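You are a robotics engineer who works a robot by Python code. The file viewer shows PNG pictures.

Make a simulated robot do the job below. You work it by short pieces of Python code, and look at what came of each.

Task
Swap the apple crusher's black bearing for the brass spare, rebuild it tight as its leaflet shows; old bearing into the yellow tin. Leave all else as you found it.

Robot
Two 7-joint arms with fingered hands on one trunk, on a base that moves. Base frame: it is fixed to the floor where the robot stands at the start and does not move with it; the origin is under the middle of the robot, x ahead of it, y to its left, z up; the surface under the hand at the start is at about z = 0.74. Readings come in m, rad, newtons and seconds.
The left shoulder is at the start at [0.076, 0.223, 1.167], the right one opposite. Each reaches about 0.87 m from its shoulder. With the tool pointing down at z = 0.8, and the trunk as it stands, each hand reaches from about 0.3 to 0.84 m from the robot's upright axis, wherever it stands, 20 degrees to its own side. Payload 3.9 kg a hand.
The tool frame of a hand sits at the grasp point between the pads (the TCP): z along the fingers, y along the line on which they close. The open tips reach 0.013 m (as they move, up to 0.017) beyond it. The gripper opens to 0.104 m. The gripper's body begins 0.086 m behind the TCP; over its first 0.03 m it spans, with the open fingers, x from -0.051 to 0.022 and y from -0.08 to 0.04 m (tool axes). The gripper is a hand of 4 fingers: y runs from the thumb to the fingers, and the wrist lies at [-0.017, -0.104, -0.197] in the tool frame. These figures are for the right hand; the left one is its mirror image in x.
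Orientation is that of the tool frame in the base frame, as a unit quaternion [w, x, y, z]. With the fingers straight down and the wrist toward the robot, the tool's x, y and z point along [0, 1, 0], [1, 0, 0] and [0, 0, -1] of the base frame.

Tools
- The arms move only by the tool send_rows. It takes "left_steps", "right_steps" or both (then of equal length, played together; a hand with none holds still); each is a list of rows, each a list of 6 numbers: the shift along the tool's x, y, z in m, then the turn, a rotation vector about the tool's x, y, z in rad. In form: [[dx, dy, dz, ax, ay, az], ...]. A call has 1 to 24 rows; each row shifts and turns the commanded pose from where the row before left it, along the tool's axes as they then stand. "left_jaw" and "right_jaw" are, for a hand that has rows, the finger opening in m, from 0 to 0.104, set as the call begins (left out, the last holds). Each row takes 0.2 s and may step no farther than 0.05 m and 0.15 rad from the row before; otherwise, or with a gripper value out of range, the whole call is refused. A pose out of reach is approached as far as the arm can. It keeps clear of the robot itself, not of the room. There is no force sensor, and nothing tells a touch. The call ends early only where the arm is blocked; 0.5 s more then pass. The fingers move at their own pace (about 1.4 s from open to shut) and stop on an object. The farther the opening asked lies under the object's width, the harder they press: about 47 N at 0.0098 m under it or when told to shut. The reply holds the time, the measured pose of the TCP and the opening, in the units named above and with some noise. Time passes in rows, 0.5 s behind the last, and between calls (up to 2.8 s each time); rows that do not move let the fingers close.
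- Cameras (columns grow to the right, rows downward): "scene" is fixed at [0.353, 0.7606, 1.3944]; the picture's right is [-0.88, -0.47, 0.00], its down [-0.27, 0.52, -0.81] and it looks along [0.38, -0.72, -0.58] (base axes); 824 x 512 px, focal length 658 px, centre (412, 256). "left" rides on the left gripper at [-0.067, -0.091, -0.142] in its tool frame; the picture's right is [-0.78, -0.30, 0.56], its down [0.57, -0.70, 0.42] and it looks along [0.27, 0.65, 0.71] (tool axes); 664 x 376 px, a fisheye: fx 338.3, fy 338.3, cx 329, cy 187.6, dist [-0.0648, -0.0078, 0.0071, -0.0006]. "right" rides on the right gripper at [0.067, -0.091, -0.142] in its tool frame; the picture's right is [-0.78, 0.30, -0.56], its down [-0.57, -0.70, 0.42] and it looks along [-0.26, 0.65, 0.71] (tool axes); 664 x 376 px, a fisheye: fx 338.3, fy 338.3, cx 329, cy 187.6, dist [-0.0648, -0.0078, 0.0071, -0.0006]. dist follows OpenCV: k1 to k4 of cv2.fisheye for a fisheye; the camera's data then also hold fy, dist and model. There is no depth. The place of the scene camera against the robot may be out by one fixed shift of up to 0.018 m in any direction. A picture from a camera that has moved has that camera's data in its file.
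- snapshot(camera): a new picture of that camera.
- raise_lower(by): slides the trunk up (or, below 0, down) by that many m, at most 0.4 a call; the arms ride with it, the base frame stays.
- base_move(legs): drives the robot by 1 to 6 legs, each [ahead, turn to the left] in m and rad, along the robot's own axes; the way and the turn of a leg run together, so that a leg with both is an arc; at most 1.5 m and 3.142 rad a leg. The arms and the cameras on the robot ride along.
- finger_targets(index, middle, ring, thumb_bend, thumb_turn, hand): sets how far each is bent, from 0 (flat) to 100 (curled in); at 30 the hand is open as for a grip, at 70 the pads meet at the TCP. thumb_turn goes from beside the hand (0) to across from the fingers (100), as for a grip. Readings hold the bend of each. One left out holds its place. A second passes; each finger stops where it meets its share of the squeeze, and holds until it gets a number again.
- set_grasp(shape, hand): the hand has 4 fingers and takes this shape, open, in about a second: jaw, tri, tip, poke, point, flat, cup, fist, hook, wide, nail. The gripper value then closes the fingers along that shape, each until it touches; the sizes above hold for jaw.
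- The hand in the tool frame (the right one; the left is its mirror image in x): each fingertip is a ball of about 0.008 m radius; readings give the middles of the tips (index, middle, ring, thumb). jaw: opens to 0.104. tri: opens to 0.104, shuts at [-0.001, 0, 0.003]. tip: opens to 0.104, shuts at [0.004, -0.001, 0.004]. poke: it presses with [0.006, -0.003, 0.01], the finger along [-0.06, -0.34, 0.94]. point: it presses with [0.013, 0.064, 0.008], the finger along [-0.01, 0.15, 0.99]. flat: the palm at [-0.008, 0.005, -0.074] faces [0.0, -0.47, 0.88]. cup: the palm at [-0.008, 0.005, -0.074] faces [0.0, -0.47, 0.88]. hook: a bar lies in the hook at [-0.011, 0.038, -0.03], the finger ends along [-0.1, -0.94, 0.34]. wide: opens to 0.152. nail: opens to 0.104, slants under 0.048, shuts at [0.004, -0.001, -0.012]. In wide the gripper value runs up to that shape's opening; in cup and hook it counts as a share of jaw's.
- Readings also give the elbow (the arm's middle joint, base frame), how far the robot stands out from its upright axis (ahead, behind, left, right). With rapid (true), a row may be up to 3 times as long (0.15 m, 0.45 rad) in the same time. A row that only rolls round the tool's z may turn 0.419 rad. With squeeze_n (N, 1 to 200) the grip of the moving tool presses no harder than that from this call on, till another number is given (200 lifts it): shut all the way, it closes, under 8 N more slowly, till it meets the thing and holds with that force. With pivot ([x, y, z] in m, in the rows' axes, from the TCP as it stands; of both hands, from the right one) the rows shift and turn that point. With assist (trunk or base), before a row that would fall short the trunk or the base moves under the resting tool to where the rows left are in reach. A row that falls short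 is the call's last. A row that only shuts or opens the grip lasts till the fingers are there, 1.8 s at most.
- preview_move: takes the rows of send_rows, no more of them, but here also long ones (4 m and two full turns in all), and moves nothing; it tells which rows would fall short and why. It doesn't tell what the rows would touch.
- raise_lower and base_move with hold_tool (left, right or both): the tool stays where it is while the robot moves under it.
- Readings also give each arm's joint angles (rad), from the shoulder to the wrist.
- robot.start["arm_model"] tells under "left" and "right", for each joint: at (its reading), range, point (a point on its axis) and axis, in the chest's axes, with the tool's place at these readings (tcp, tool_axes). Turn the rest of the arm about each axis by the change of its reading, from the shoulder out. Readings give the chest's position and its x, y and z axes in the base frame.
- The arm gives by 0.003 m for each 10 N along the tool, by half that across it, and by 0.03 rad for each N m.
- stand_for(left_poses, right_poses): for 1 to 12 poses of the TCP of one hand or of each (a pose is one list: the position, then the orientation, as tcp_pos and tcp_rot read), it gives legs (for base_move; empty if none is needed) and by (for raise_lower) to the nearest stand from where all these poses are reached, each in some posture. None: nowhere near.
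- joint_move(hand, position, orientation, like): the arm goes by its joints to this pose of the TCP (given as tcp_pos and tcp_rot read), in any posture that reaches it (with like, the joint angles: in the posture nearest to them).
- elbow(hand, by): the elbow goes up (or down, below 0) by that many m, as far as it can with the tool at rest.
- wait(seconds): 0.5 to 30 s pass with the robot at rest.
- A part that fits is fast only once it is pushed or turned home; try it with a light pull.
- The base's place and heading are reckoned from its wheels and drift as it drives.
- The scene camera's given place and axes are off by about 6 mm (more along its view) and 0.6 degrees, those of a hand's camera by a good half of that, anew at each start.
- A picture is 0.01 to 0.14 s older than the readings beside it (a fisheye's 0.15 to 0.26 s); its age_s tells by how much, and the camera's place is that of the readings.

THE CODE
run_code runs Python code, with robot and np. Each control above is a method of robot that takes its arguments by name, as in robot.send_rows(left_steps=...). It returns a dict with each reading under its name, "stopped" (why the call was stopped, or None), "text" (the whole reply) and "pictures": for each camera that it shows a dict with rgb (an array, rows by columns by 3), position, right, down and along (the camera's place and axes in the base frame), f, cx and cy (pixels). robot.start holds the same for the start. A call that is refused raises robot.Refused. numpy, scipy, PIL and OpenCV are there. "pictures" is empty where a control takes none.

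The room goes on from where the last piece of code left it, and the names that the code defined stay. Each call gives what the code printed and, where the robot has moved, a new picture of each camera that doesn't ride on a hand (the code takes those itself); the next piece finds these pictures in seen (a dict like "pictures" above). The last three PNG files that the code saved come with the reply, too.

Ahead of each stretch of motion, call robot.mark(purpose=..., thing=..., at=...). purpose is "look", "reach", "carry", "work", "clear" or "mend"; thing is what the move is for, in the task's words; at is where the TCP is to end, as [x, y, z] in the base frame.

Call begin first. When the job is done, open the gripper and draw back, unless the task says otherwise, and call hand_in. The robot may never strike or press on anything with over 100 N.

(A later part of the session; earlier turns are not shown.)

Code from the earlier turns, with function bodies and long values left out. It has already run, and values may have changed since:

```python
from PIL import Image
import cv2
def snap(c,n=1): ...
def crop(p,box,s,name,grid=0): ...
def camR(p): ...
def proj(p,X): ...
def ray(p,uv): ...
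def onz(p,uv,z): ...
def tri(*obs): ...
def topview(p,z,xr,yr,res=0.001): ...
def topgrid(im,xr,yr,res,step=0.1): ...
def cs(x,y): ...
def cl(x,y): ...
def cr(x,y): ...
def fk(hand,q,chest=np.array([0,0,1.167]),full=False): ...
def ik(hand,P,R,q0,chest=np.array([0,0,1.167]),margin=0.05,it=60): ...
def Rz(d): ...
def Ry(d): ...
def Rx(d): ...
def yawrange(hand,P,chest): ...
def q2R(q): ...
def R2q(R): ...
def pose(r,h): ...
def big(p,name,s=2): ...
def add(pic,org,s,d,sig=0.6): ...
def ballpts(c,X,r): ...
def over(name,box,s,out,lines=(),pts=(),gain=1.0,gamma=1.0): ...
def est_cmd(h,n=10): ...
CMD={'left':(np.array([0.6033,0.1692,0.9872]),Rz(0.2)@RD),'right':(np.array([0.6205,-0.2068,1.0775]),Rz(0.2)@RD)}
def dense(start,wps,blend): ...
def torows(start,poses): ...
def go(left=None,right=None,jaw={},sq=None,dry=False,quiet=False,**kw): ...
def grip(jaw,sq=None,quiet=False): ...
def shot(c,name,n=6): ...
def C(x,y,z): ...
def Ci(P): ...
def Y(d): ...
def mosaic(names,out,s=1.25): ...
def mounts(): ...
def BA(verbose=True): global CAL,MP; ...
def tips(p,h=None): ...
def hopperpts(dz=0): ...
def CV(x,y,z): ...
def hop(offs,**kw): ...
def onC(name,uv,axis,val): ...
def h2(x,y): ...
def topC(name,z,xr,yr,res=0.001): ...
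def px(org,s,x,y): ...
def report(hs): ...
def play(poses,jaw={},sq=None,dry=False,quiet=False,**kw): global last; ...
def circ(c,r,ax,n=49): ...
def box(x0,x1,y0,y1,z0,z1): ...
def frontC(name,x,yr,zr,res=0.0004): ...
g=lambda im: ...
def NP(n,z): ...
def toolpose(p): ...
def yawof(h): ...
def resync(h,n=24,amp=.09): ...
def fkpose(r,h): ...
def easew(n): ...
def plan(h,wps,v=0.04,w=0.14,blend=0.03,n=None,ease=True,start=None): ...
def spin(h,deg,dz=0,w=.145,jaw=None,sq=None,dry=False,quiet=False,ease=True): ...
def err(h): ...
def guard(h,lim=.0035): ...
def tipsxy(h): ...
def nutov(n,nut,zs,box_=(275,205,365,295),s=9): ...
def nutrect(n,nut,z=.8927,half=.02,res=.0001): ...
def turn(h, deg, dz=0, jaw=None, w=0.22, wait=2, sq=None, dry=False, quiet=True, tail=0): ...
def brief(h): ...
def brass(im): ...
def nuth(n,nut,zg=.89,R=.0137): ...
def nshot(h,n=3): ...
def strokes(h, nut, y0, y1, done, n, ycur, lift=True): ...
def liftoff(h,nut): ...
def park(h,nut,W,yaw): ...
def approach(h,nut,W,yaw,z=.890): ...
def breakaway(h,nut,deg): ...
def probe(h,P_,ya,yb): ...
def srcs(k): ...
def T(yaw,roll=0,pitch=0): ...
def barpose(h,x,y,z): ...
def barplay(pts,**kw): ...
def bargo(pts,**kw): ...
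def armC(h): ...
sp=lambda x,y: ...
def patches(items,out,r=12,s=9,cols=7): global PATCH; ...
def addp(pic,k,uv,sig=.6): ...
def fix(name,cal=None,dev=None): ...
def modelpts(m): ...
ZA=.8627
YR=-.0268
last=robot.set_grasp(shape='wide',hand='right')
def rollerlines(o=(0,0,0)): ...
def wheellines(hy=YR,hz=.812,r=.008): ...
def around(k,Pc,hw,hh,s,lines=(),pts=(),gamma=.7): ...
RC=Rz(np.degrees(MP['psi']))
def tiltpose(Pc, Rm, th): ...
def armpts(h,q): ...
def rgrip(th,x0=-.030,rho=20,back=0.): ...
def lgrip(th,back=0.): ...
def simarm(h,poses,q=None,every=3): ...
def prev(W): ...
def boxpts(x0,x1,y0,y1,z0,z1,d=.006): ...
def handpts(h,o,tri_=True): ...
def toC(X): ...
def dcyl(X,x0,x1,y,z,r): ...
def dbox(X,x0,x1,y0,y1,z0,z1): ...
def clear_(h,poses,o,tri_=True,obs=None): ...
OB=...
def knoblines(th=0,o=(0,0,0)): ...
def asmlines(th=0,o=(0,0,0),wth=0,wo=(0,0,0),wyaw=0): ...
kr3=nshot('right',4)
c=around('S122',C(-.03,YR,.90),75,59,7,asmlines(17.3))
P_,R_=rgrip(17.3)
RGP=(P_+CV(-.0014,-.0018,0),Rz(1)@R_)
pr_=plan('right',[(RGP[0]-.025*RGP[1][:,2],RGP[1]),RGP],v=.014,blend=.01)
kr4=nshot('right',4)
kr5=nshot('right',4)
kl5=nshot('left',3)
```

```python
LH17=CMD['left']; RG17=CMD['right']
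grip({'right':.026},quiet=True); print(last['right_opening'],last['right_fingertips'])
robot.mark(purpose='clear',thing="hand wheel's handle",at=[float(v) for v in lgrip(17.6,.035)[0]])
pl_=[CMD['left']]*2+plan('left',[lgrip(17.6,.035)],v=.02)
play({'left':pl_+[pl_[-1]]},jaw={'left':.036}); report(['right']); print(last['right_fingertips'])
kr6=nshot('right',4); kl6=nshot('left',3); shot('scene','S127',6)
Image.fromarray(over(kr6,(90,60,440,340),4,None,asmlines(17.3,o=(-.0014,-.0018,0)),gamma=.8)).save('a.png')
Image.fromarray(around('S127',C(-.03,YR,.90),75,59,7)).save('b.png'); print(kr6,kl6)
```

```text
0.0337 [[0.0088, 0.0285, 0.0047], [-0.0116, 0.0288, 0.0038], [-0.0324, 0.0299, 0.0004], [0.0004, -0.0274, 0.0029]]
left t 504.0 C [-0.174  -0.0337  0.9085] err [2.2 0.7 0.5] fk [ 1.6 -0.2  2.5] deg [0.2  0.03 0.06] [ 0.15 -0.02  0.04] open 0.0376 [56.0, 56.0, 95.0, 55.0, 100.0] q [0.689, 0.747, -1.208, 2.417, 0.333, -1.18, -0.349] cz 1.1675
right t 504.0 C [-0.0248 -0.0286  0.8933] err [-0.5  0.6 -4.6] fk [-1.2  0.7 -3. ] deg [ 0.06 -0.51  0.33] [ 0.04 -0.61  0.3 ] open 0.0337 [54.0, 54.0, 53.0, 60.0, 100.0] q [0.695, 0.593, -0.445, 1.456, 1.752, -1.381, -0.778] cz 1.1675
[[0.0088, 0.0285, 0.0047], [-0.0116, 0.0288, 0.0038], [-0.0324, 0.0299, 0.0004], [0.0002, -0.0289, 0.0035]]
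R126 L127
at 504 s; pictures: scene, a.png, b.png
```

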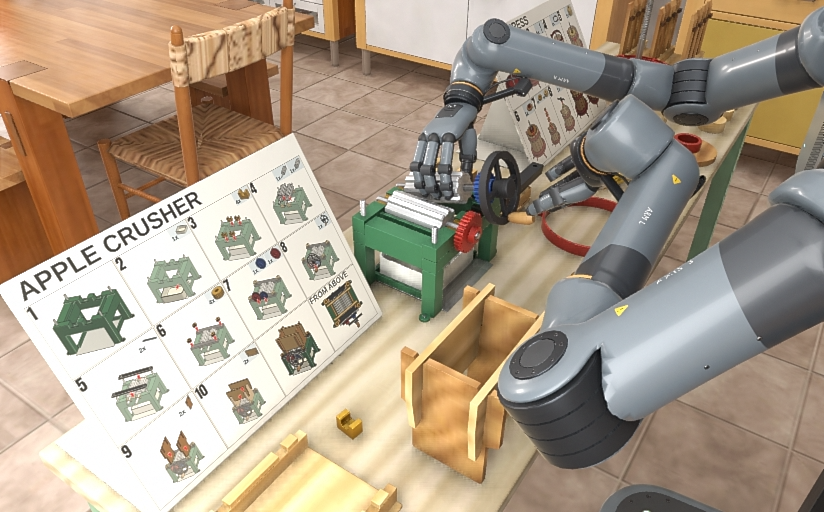

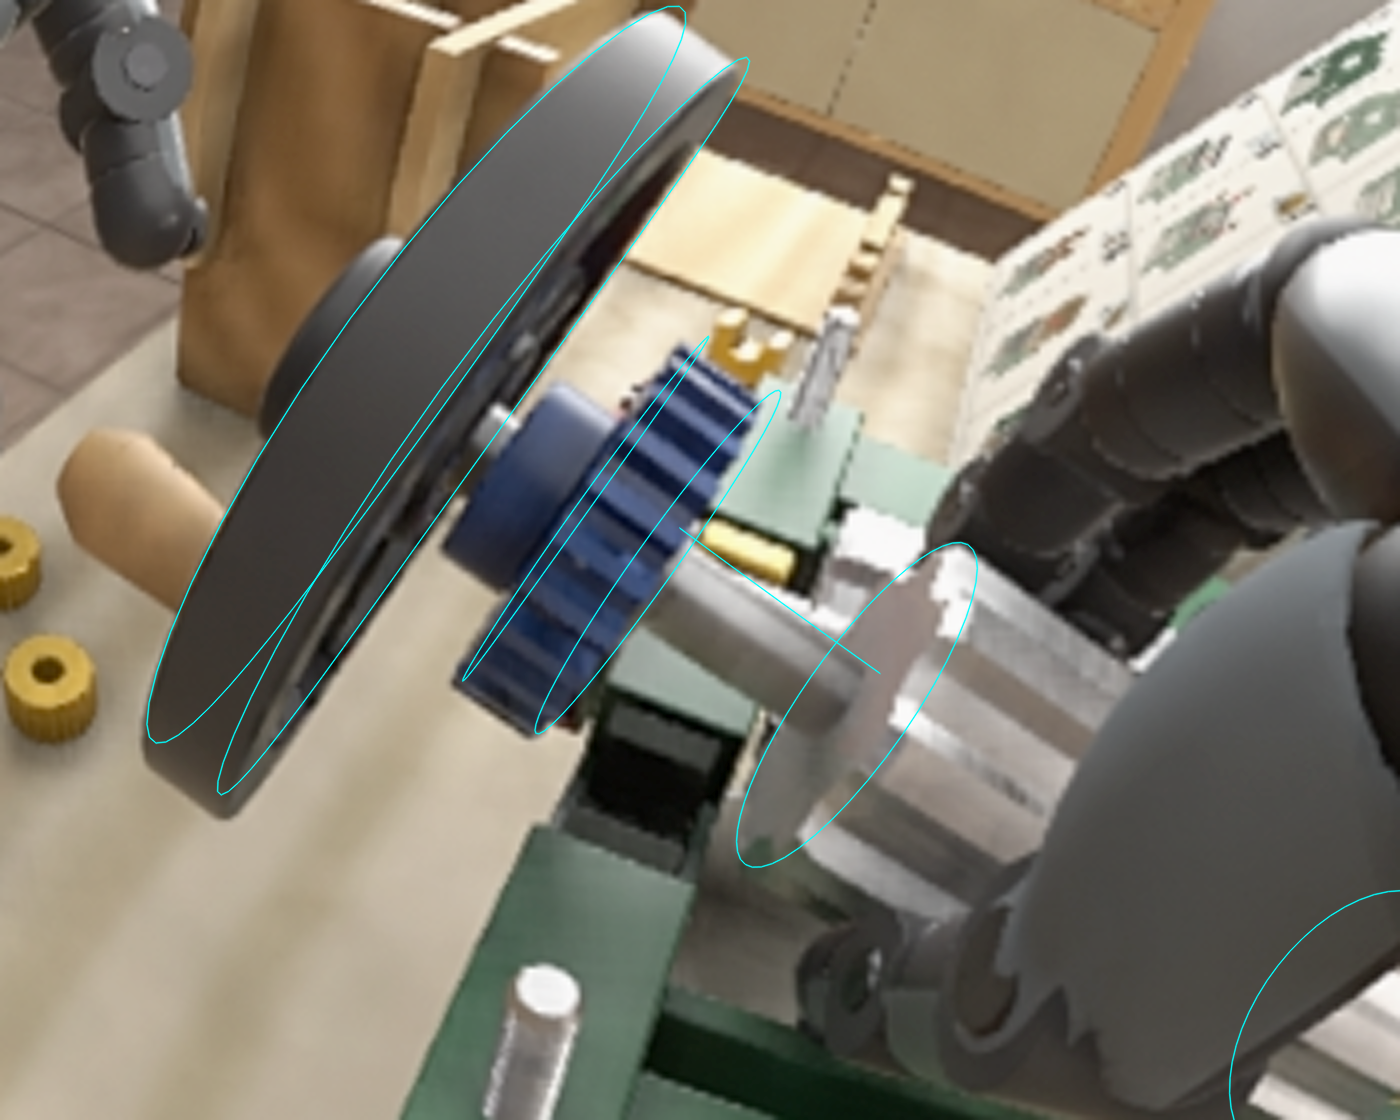

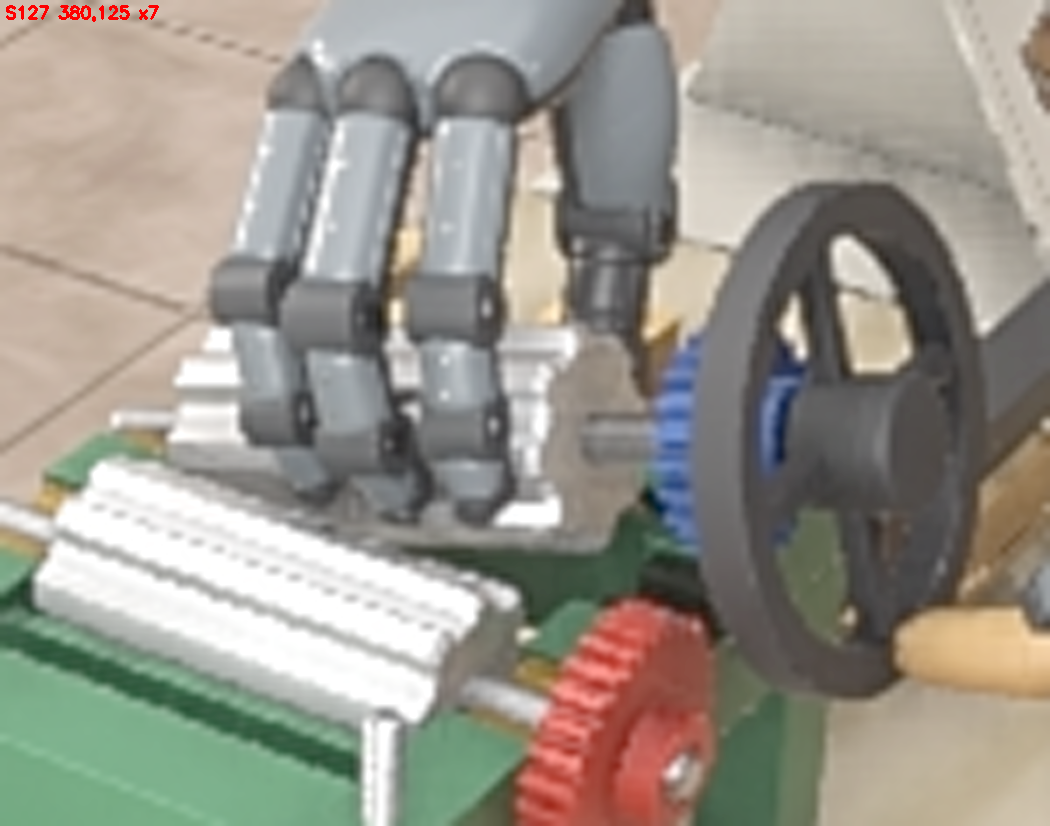

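```python
RHOLD=(RG17[0]+CV(-.02,-.196,.056),RG17[1])
WR=[(RG17[0]+CV(0,0,.060),RG17[1]),RHOLD]
BPRE=(C(-.064,YR,.925),Y(0))
WL=[(C(-.196,-.02,.925),T(-88,10,-36)),(C(-.185,.045,.955),T(-62,4,-14)),(C(-.10,.03,.965),T(-25,0,0)),BPRE]
pr_=[RG17]*2+[(RG17[0]+CV(0,0,dz),RG17[1]) for dz in(.003,.009)]
pr_+=plan('right',WR,v=.028,start=pr_[-1],blend=.022)
pl_=plan('left',WL); print(len(pl_),len(pr_)); n=max(len(pl_),len(pr_)+2)
pl_=plan('left',WL,n=n); pr_+=[pr_[-1]]*(n-len(pr_))
# points of the held assembly
def cylpts(x0,x1,y,z,r,n=24): return np.array([[x,y+r*np.cos(t),z+r*np.sin(t)] for x in np.linspace(x0,x1,max(2,int(abs(x1-x0)/.008)+1)) for t in np.linspace(0,2*np.pi,n,endpoint=False)])
ASM=np.vstack([cylpts(-.049,.049,YR,ZA,.025),cylpts(-.13,.081,YR,ZA,.0063,8),cylpts(-.091,-.08,YR,ZA,.026),cylpts(-.119,-.108,YR,ZA,.055,48),cylpts(-.131,-.108,YR,ZA,.016),cylpts(-.16,-.118,YR,.815,.01,8)])
A17=np.array([tiltpose(p,np.eye(3),16.5)[0] for p in ASM])+CV(-.0014,-.0018,0); AT=(A17-RG17[0])@RG17[1]
from scipy.spatial import cKDTree
HL=handpts('left',.036); HRp=handpts('right',.044,False)
for i,(a,b) in enumerate(zip(pl_,pr_)):
    XA=b[0]+AT@b[1].T; t=cKDTree(a[0]+HL@a[1].T); XC=toC(XA)
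    print(i,Ci(a[0]).round(3),Ci(b[0]).round(3),'L-asm %.3f L-R %.3f'%(t.query(XA)[0].min(),t.query(b[0]+HRp@b[1].T)[0].min()),'studs %.3f'%OB['studs'](XC),'red %.3f'%OB['red'](XC))
OB2={k:OB[k] for k in('red','frame','studs','hopper','table','lroll')}
clear_('left',pl_,.036,obs=OB2); prev({'left':pl_,'right':pr_}); q=simarm('left',pl_,every=4); q=simarm('right',pr_,every=8)
```

```text
16 15
0 [-0.182 -0.029  0.915] [-0.025 -0.029  0.893] L-asm 0.022 L-R 0.109 studs 0.029 red 0.000
1 [-0.193 -0.017  0.925] [-0.025 -0.029  0.893] L-asm 0.032 L-R 0.114 studs 0.029 red 0.000
2 [-0.193 -0.005  0.932] [-0.025 -0.029  0.896] L-asm 0.033 L-R 0.119 studs 0.030 red 0.002
3 [-0.191  0.008  0.938] [-0.025 -0.029  0.902] L-asm 0.031 L-R 0.115 studs 0.030 red 0.003
4 [-0.189  0.021  0.944] [-0.025 -0.029  0.915] L-asm 0.027 L-R 0.105 studs 0.030 red 0.008
5 [-0.185  0.031  0.949] [-0.025 -0.03   0.941] L-asm 0.020 L-R 0.091 studs 0.034 red 0.029
6 [-0.177  0.038  0.954] [-0.027 -0.05   0.953] L-asm 0.017 L-R 0.081 studs 0.027 red 0.050
7 [-0.166  0.041  0.957] [-0.03  -0.076  0.952] L-asm 0.021 L-R 0.080 studs 0.020 red 0.065
8 [-0.152  0.039  0.959] [-0.032 -0.102  0.952] L-asm 0.028 L-R 0.080 studs 0.020 red 0.083
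9 [-0.136  0.036  0.961] [-0.035 -0.127  0.951] L-asm 0.052 L-R 0.083 studs 0.034 red 0.103
10 [-0.121  0.033  0.962] [-0.038 -0.153  0.951] L-asm 0.083 L-R 0.090 studs 0.052 red 0.124
11 [-0.107  0.027  0.961] [-0.04  -0.178  0.95 ] L-asm 0.115 L-R 0.108 studs 0.074 red 0.146
12 [-0.094  0.018  0.956] [-0.043 -0.204  0.95 ] L-asm 0.143 L-R 0.129 studs 0.098 red 0.168
13 [-0.083  0.003  0.946] [-0.044 -0.219  0.949] L-asm 0.128 L-R 0.136 studs 0.111 red 0.182
14 [-0.072 -0.014  0.934] [-0.045 -0.225  0.949] L-asm 0.099 L-R 0.131 studs 0.115 red 0.187
15 [-0.066 -0.024  0.927] [-0.045 -0.225  0.949] L-asm 0.080 L-R 0.114 studs 0.115 red 0.187
16 [-0.064 -0.027  0.925] [-0.045 -0.225  0.949] L-asm 0.075 L-R 0.107 studs 0.115 red 0.187
left {'red': (0.0337, 14), 'frame': (0.0443, 16), 'studs': (0.0419, 16), 'hopper': (0.1075, 6), 'table': (0.1332, 0), 'lroll': (0.0363, 16)}
17 ['every row is in reach']
left 0 [-0.182 -0.029  0.915] e 0.0000 [ 0.67  0.75 -1.19  2.45  0.36 -1.22 -0.3 ] elb [-0.375  0.378  1.005] wr [-0.295  0.049  1.091]
left 4 [-0.189  0.021  0.944] e 0.0000 [ 0.12  0.1  -0.66  2.46  0.25 -1.73 -0.62] elb [-0.492  0.219  0.882] wr [-0.278  0.102  1.132]
left 8 [-0.152  0.039  0.959] e 0.0000 [ 0.21 -0.07 -0.51  2.33  0.16 -1.83 -0.3 ] elb [-0.462  0.174  0.89 ] wr [-0.237  0.116  1.15 ]
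left 12 [-0.094  0.018  0.956] e 0.0000 [ 0.35 -0.2  -0.48  2.05 -0.11 -1.78  0.11] elb [-0.427  0.135  0.91 ] wr [-0.187  0.069  1.152]
left 16 [-0.064 -0.027  0.925] e 0.0001 [ 0.38 -0.29 -0.58  1.78 -0.39 -1.67  0.5 ] elb [-0.423  0.109  0.92 ] wr [-0.169 -0.01   1.122]
right 0 [-0.025 -0.029  0.893] e 0.0000 [ 0.7   0.59 -0.44  1.45  1.76 -1.39 -0.76] elb [-0.279 -0.344  1.005] wr [ 0.038 -0.193  1.031]
right 8 [-0.032 -0.102  0.952] e 0.0000 [ 0.66  0.75 -0.3   1.56  1.88 -1.51 -0.72] elb [-0.293 -0.389  1.024] wr [ 0.031 -0.266  1.089]
right 16 [-0.045 -0.225  0.949] e 0.0000 [ 0.54  0.91 -0.15  1.49  2.   -1.68 -0.87] elb [-0.327 -0.435  1.037] wr [ 0.018 -0.389  1.087]
at 504 s; pictures: scene
```

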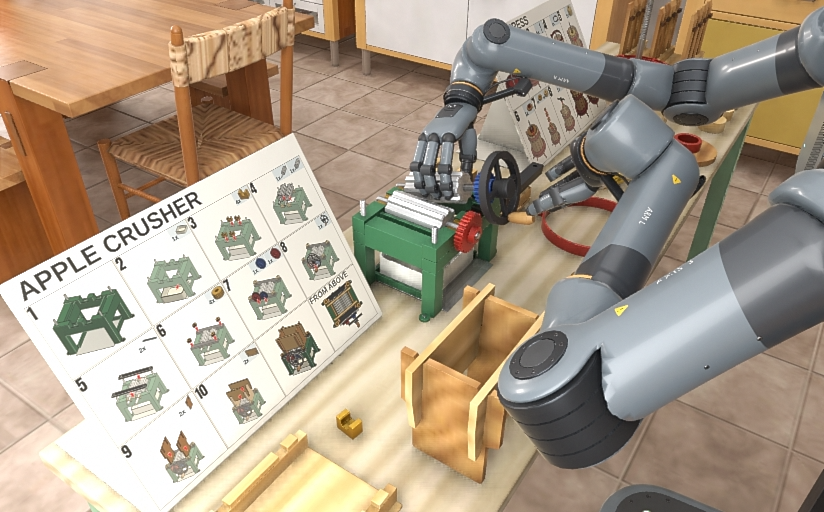

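```python
RUP=(RG17[0]+CV(0,0,.056),RG17[1])
robot.mark(purpose='carry',thing='right roller',at=[float(v) for v in RHOLD[0]])
pr_=[RG17]+[(RG17[0]+CV(0,0,dz),RG17[1]) for dz in(.002,.007,.016,.028,.041,.051,.056,.056)]
pl_=plan('left',[(C(-.194,-.018,.923),T(-88,10,-37)),(C(-.18,.055,.945),T(-66,4,-17))],n=8); pl_+=[pl_[-1]]
for i,(a,b) in enumerate(zip(pl_,pr_)):
    XA=b[0]+AT@b[1].T; t=cKDTree(a[0]+HL@a[1].T); print('%.3f'%t.query(XA)[0].min(),end=' ')
r=prev({'left':pl_,'right':pr_}); assert 'every row' in r['text']
play({'left':pl_,'right':pr_}); print(last['right_fingertips'])
kr7=nshot('right',4); kl7=nshot('left',4); shot('scene','S129',6)
Image.fromarray(np.hstack([over(k,(90,60,400,340),3,None,gamma=.8) for k in(kr6,kr7)])).save('a.png')
over(kl7,(0,0,664,376),2,'b.png',gamma=.8); print(kr7,kl7)
```

```text
0.020 0.028 0.025 0.021 0.021 0.026 0.017 0.015 0.015 9 ['every row is in reach']
left t 507.0 C [-0.18   0.055  0.945] err [ 1.3 -0.6 -1. ] fk [ 0.4 -0.9  0.4] deg [ 0.3   0.12 -0.11] [ 0.23 -0.06 -0.03] open 0.0376 [56.0, 56.0, 95.0, 55.0, 100.0] q [0.201, 0.405, -0.541, 2.508, 0.553, -1.604, -0.342] cz 1.1661
right t 507.0 C [-0.0248 -0.0286  0.9493] err [-2.  -0.1 -1.1] fk [-2.4  0.2  0.4] deg [-0.08 -0.11  0.08] [-0.23 -0.22  0.14] open 0.0332 [54.0, 54.0, 53.0, 60.0, 100.0] q [0.747, 0.637, -0.403, 1.538, 1.785, -1.424, -0.649] cz 1.1661
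[[0.0088, 0.0285, 0.0047], [-0.011, 0.0282, 0.0038], [-0.0324, 0.0299, 0.0004], [0.0002, -0.0289, 0.0035]]
R128 L129
at 507 s; pictures: scene, a.png, b.png
```

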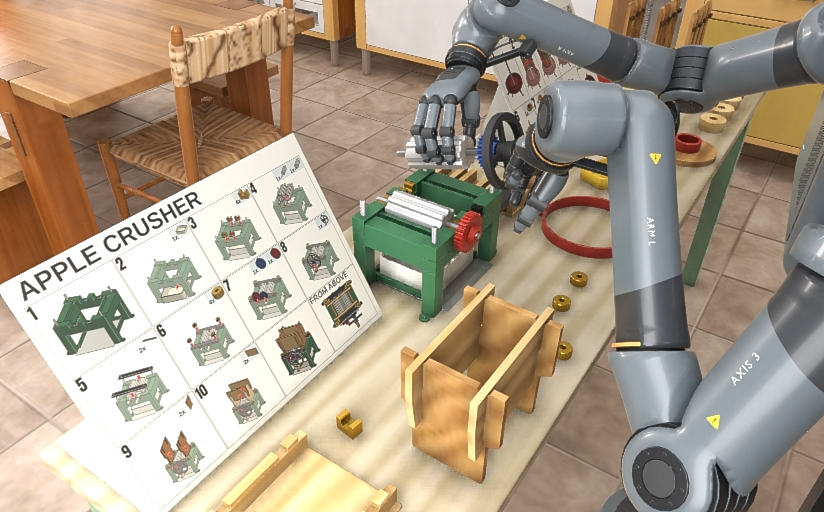

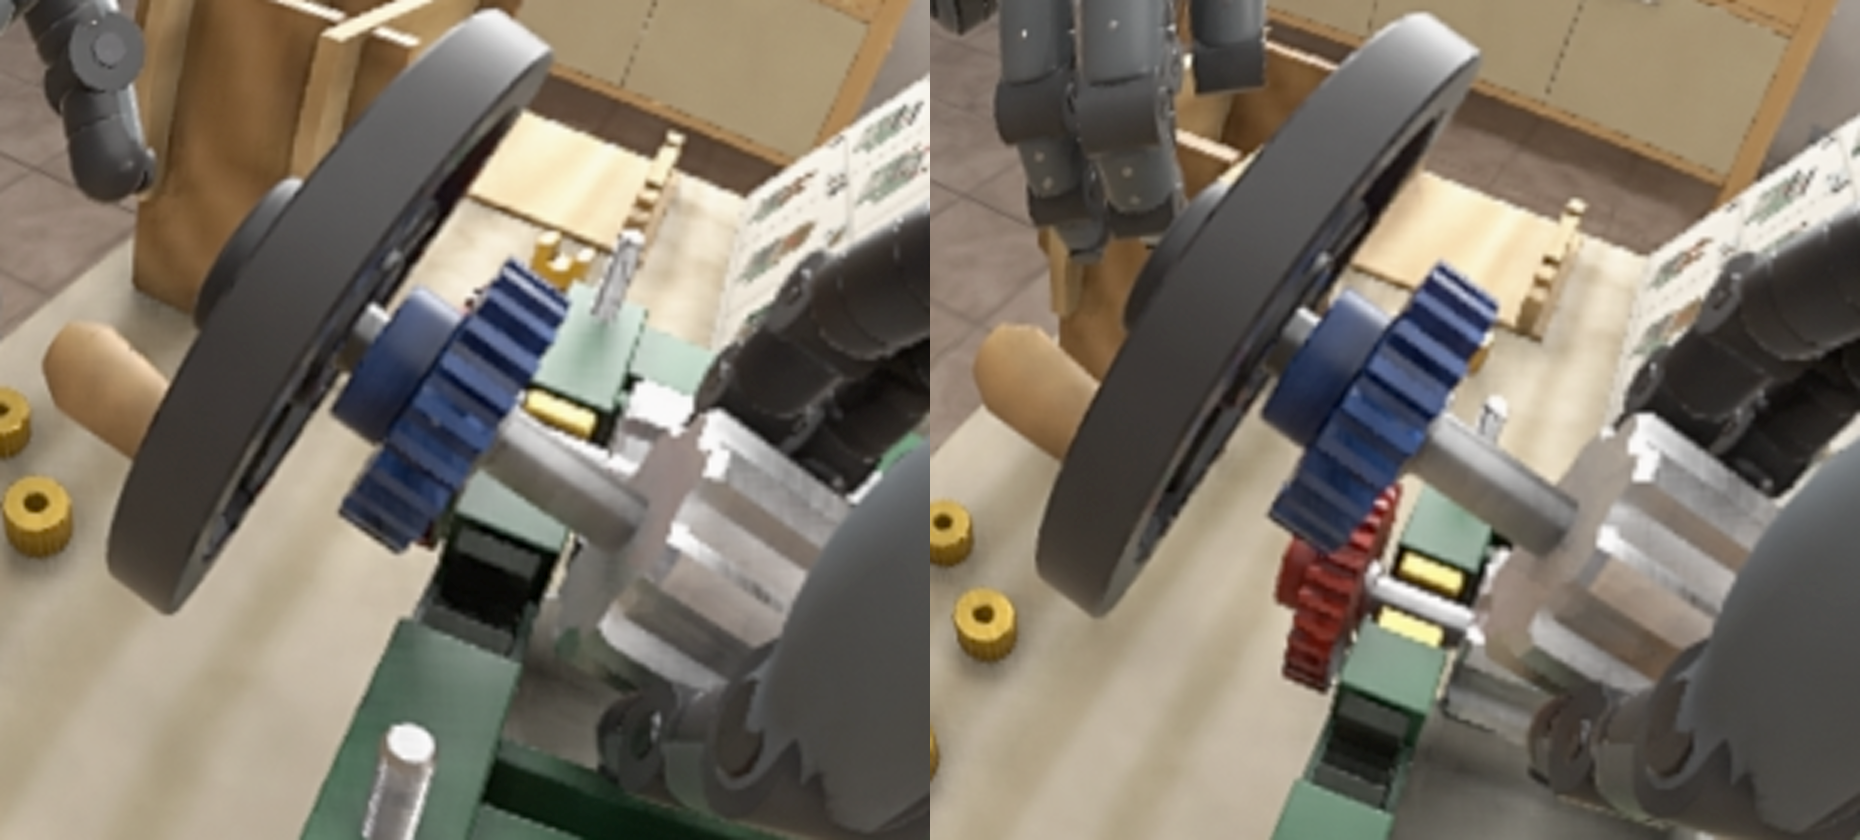

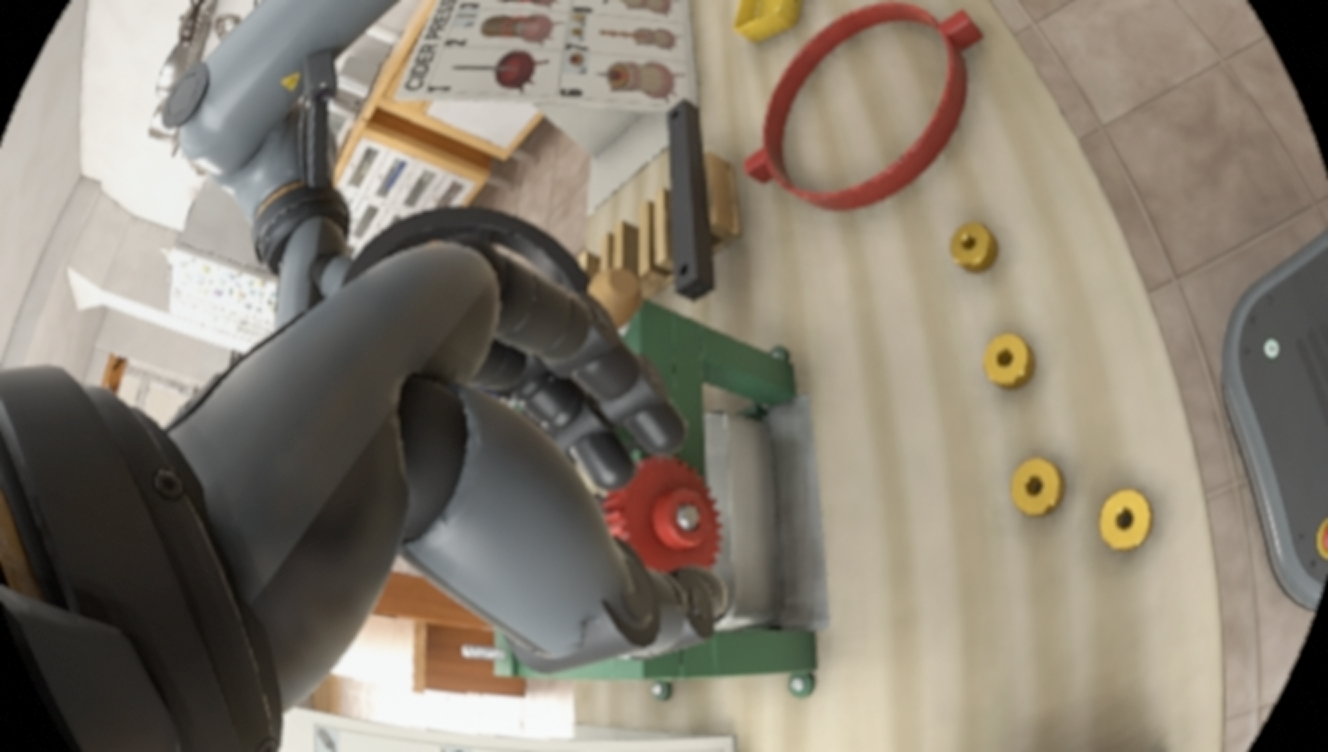

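```python
pr_=plan('right',[RHOLD],v=.028)
pl_=[CMD['left']]*2+plan('left',[(C(-.115,.035,.955),T(-30,0,-3)),BPRE]); n=max(len(pl_),len(pr_))+1
pl_+=[pl_[-1]]*(n-len(pl_)); pr_+=[pr_[-1]]*(n-len(pr_))
for i,(a,b) in enumerate(zip(pl_,pr_)):
    XA=b[0]+AT@b[1].T; t=cKDTree(a[0]+HL@a[1].T); print('%.3f'%t.query(XA)[0].min(),end=' ')
clear_('left',pl_,.036,obs=OB2)
r=prev({'left':pl_,'right':pr_}); assert 'every row' in r['text']
robot.mark(purpose='reach',thing='black bearing (left hand), roller held aside (right hand)',at=[float(v) for v in C(-.064,YR,.865)])
play({'left':pl_,'right':pr_}); print(last['right_fingertips'],last['left_elbow'])
kr8=nshot('right',4); kl8=nshot('left',8); shot('scene','S131',6)
over(kr8,(0,0,664,376),2,'a.png',gamma=.8)
over(kl8,(0,0,664,376),2,'b.png',box(-.0725,-.0555,YR-.015,YR+.015,.8475,.8675),gamma=.7); print(kr8,kl8)
```

```text
0.022 0.033 0.050 0.061 0.079 0.105 0.134 0.152 0.158 0.128 0.097 0.080 0.075 0.075 left {'red': (0.0309, 10), 'frame': (0.0443, 12), 'studs': (0.0419, 12), 'hopper': (0.0884, 1), 'table': (0.16, 12), 'lroll': (0.0363, 11)}
14 ['every row is in reach']
left t 510.1 C [-0.064  -0.0268  0.925 ] err [-0.5  2.1 -0.7] fk [-1.2  1.9  1. ] deg [0.08 0.08 0.03] [0.02 0.04 0.04] open 0.0376 [56.0, 56.0, 95.0, 55.0, 100.0] q [0.677, 0.225, -0.853, 1.909, 0.148, -1.74, 0.998] cz 1.1659
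right t 510.1 C [-0.0448 -0.2246  0.9493] err [-0.7 -0.4 -1.6] fk [-1.2 -0.9 -2. ] deg [-0.08 -0.11  0.08] [-0.18 -0.12  0.21] open 0.0332 [54.0, 54.0, 54.0, 60.0, 100.0] q [0.534, 0.915, -0.147, 1.497, 2.0, -1.679, -0.878] cz 1.1659
[[0.0088, 0.0285, 0.0047], [-0.011, 0.0282, 0.0038], [-0.0312, 0.0287, 0.0003], [0.0011, -0.0289, 0.0022]] [0.4046, 0.2415, 0.9546]
R130 L131
at 510 s; pictures: scene, a.png, b.png
```

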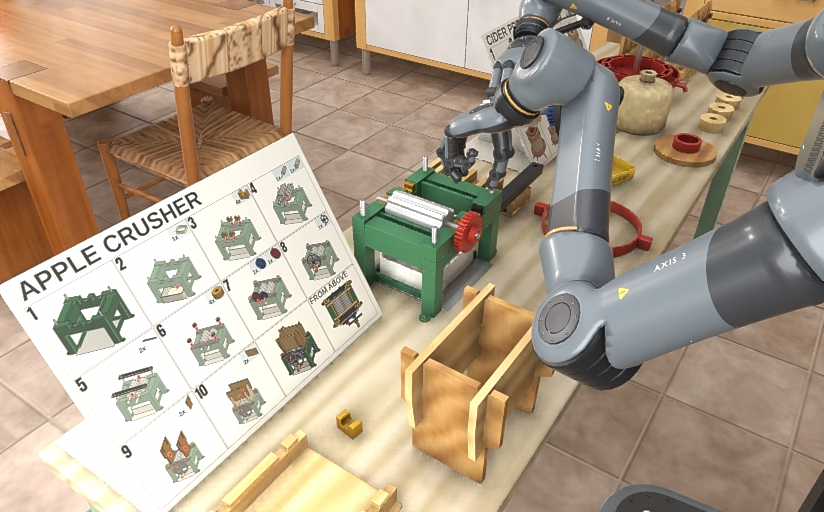

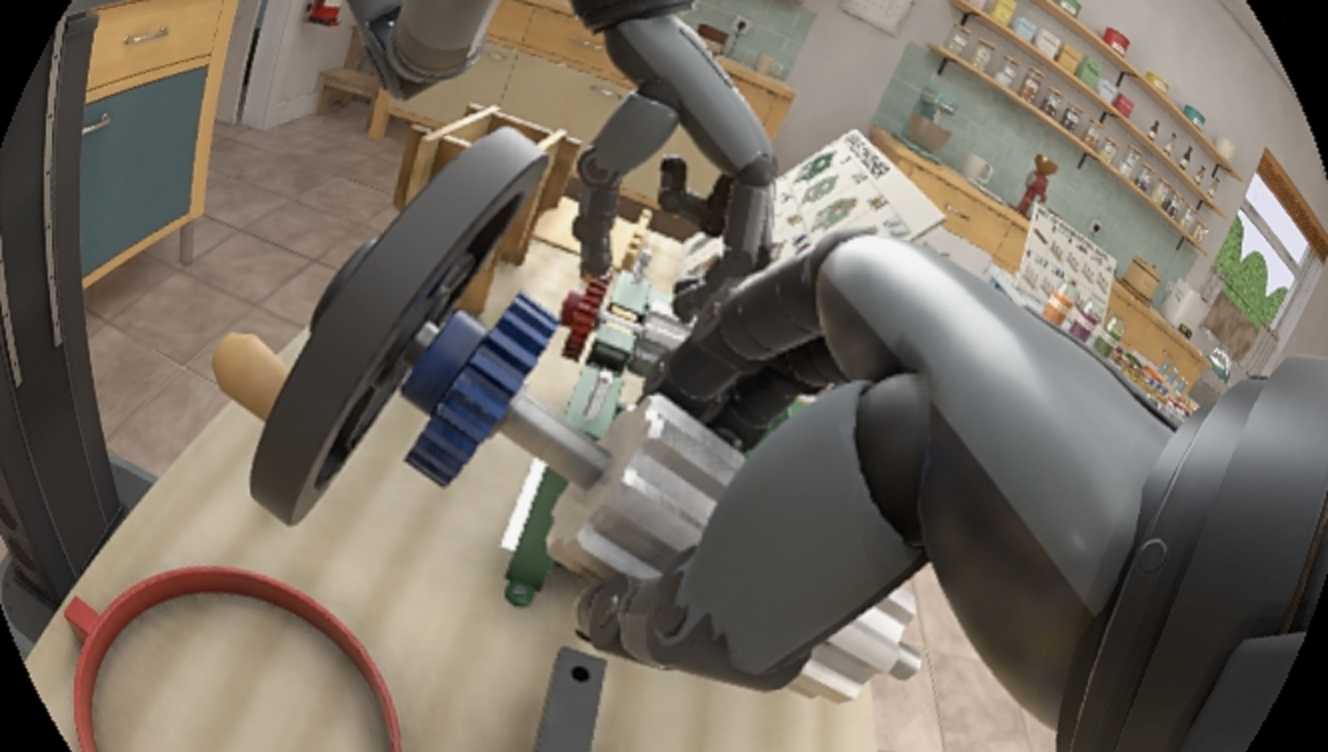

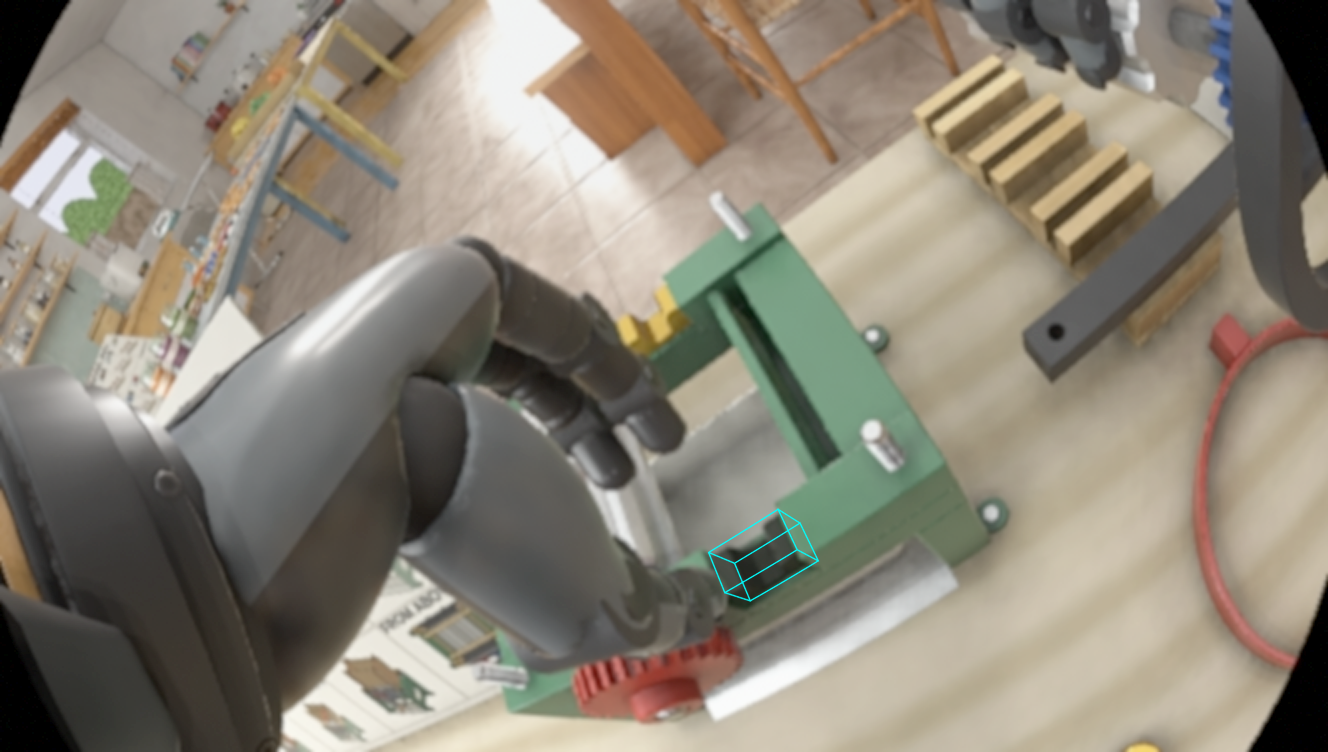

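```python
def rect(k,ax,val,u0,u1,v0,v1,s=12000,gamma=.55,step=.005):
    # plane C[ax]=val; picture's right = -y (ax 0,2) ; up = x (ax 2) or z (ax 0)
    c=fix(k); W_=int((u1-u0)*s); H_=int((v1-v0)*s)
    U,V=np.meshgrid(u1-(np.arange(W_)+.5)/s,v1-(np.arange(H_)+.5)/s)
    X=np.stack([V,U,np.full_like(U,val)],-1) if ax==2 else np.stack([np.full_like(U,val),U,V],-1) if ax==0 else np.stack([U,np.full_like(U,val),V],-1)
    uv=proj(c,X@RC.T+C(0,0,0)).astype(np.float32)
    im=cv2.remap(c['rgb'],uv[...,0],uv[...,1],cv2.INTER_CUBIC); im=np.ascontiguousarray((255*(im/255.)**gamma).astype(np.uint8))
    for u in np.arange(np.ceil(u0/step)*step,u1,step):
        x=int((u1-u)*s); cv2.line(im,(x,H_-10),(x,H_),(255,0,0),1); cv2.putText(im,'%d'%round(u*1000),(x-10,H_-13),0,.36,(255,0,0),1)
        for v in np.arange(np.ceil(v0/step)*step,v1,step): cv2.circle(im,(x,int((v1-v)*s)),1,(0,255,255),-1)
    for v in np.arange(np.ceil(v0/step)*step,v1,step):
        y=int((v1-v)*s); cv2.putText(im,'%d'%round(v*1000),(2,y+4),0,.36,(255,0,0),1)
    cv2.putText(im,k,(40,14),0,.5,(255,0,255),1); return im
ims=[rect('R111',2,.8697,.0018,.0518,-.085,-.04),rect('R126',2,.8697,-.0518,-.0018,-.085,-.04),rect('L131',2,.8697,-.0518,-.0018,-.085,-.04),
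     rect('R102',2,.8675,.0018,.0518,-.085,-.04),rect('R128',2,.8675,-.0518,-.0018,-.085,-.04),rect('L131',2,.8675,-.0518,-.0018,-.085,-.04)]
Image.fromarray(np.vstack([np.hstack([i[:539,:599] for i in ims[:3]]),np.hstack([i[:539,:599] for i in ims[3:]])])).save('a.png')
```

```text
at 510 s; pictures: a.png
```

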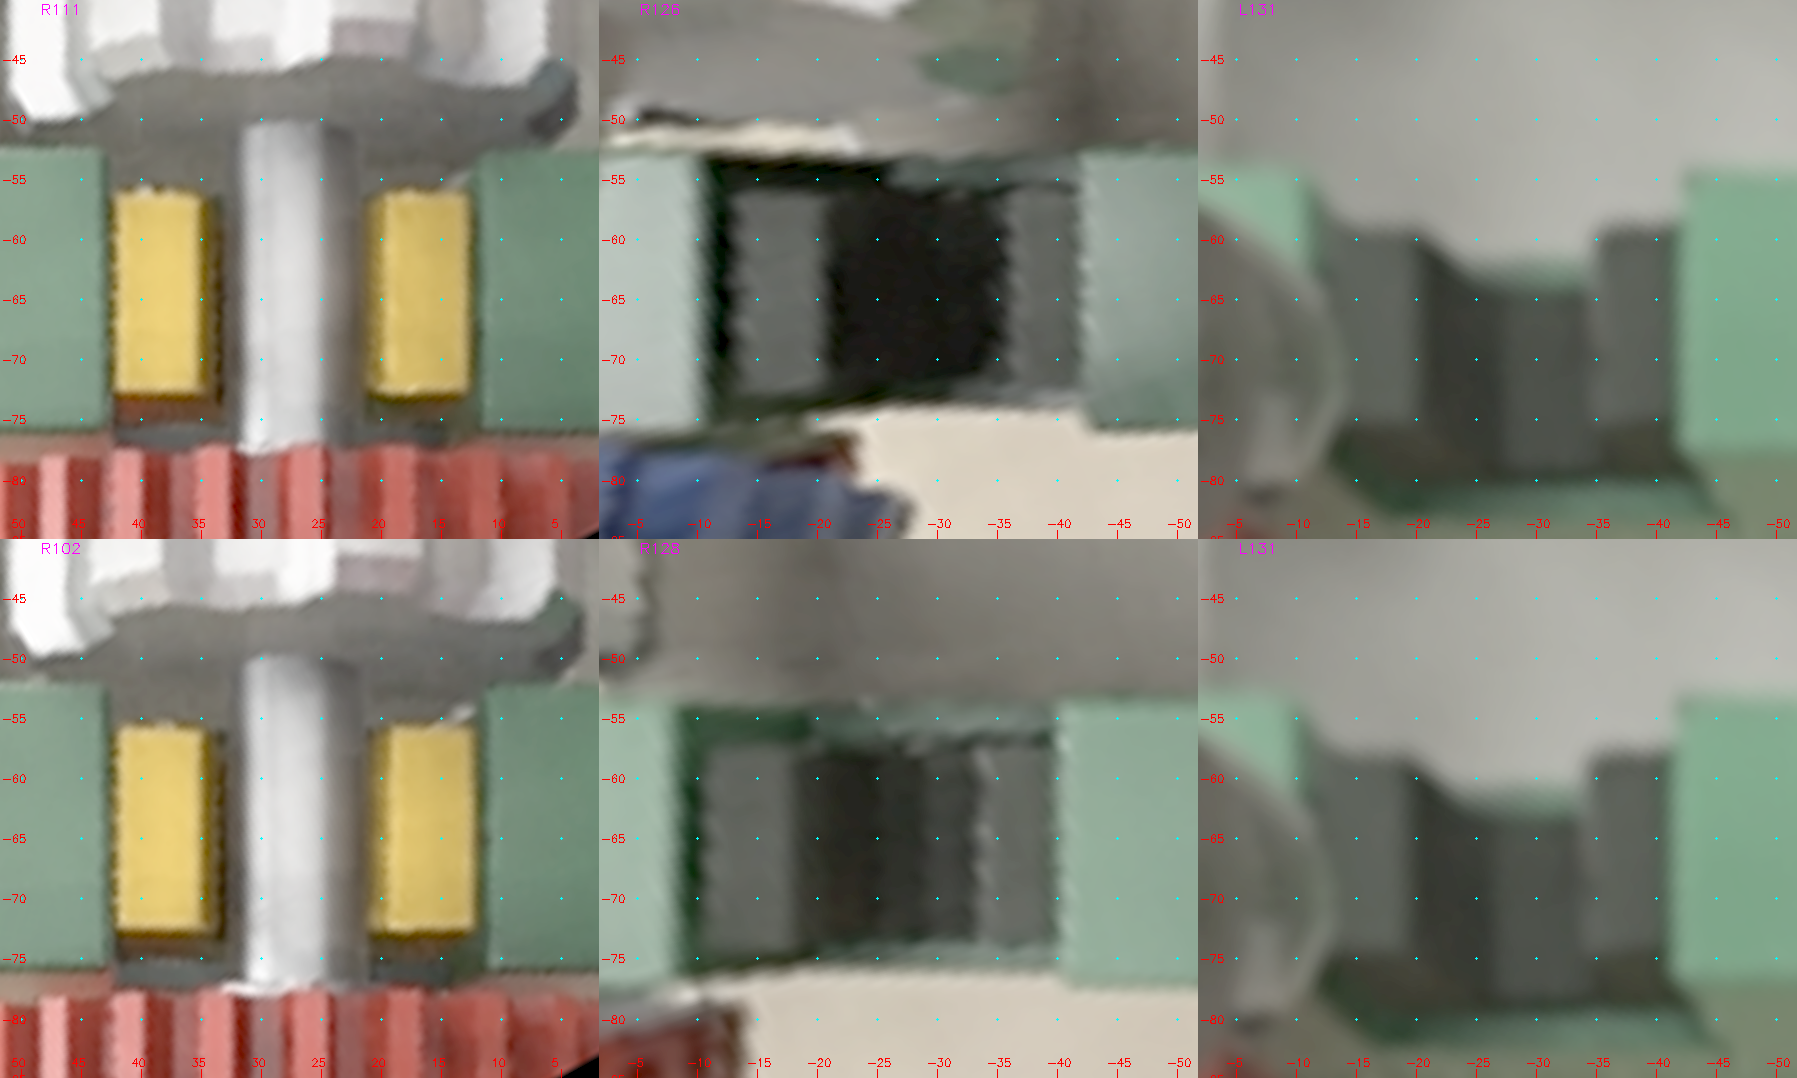

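```python
ims=[rect('L131',0,-.0777,-.0518,-.0018,.84,.885),rect('L131',0,-.0745,-.0518,-.0018,.84,.885),rect('L131',0,.0495,-.0518,-.0018,.84,.885),
     rect('L131',0,.053,-.0518,-.0018,.84,.885),rect('S131',0,.052,-.0518,-.0018,.84,.885),rect('R111',0,-.076,.0018,.0518,.84,.885)]
Image.fromarray(np.vstack([np.hstack([i[:539,:599] for i in ims[:3]]),np.hstack([i[:539,:599] for i in ims[3:]])])).save('a.png')
ims=[around('L131',C(-.064,YR,.86),40,40,11,gamma=.55),around('L131',C(.064,YR,.86),40,40,11,gamma=.7)]
ims2=[around('R126',C(-.064,YR,.86),40,40,11,gamma=.5),around('R122',C(-.064,YR,.86),40,40,11,gamma=.5)]
Image.fromarray(np.vstack([np.hstack(ims),np.hstack(ims2)])).save('b.png')
```

```text
at 510 s; pictures: a.png, b.png
```

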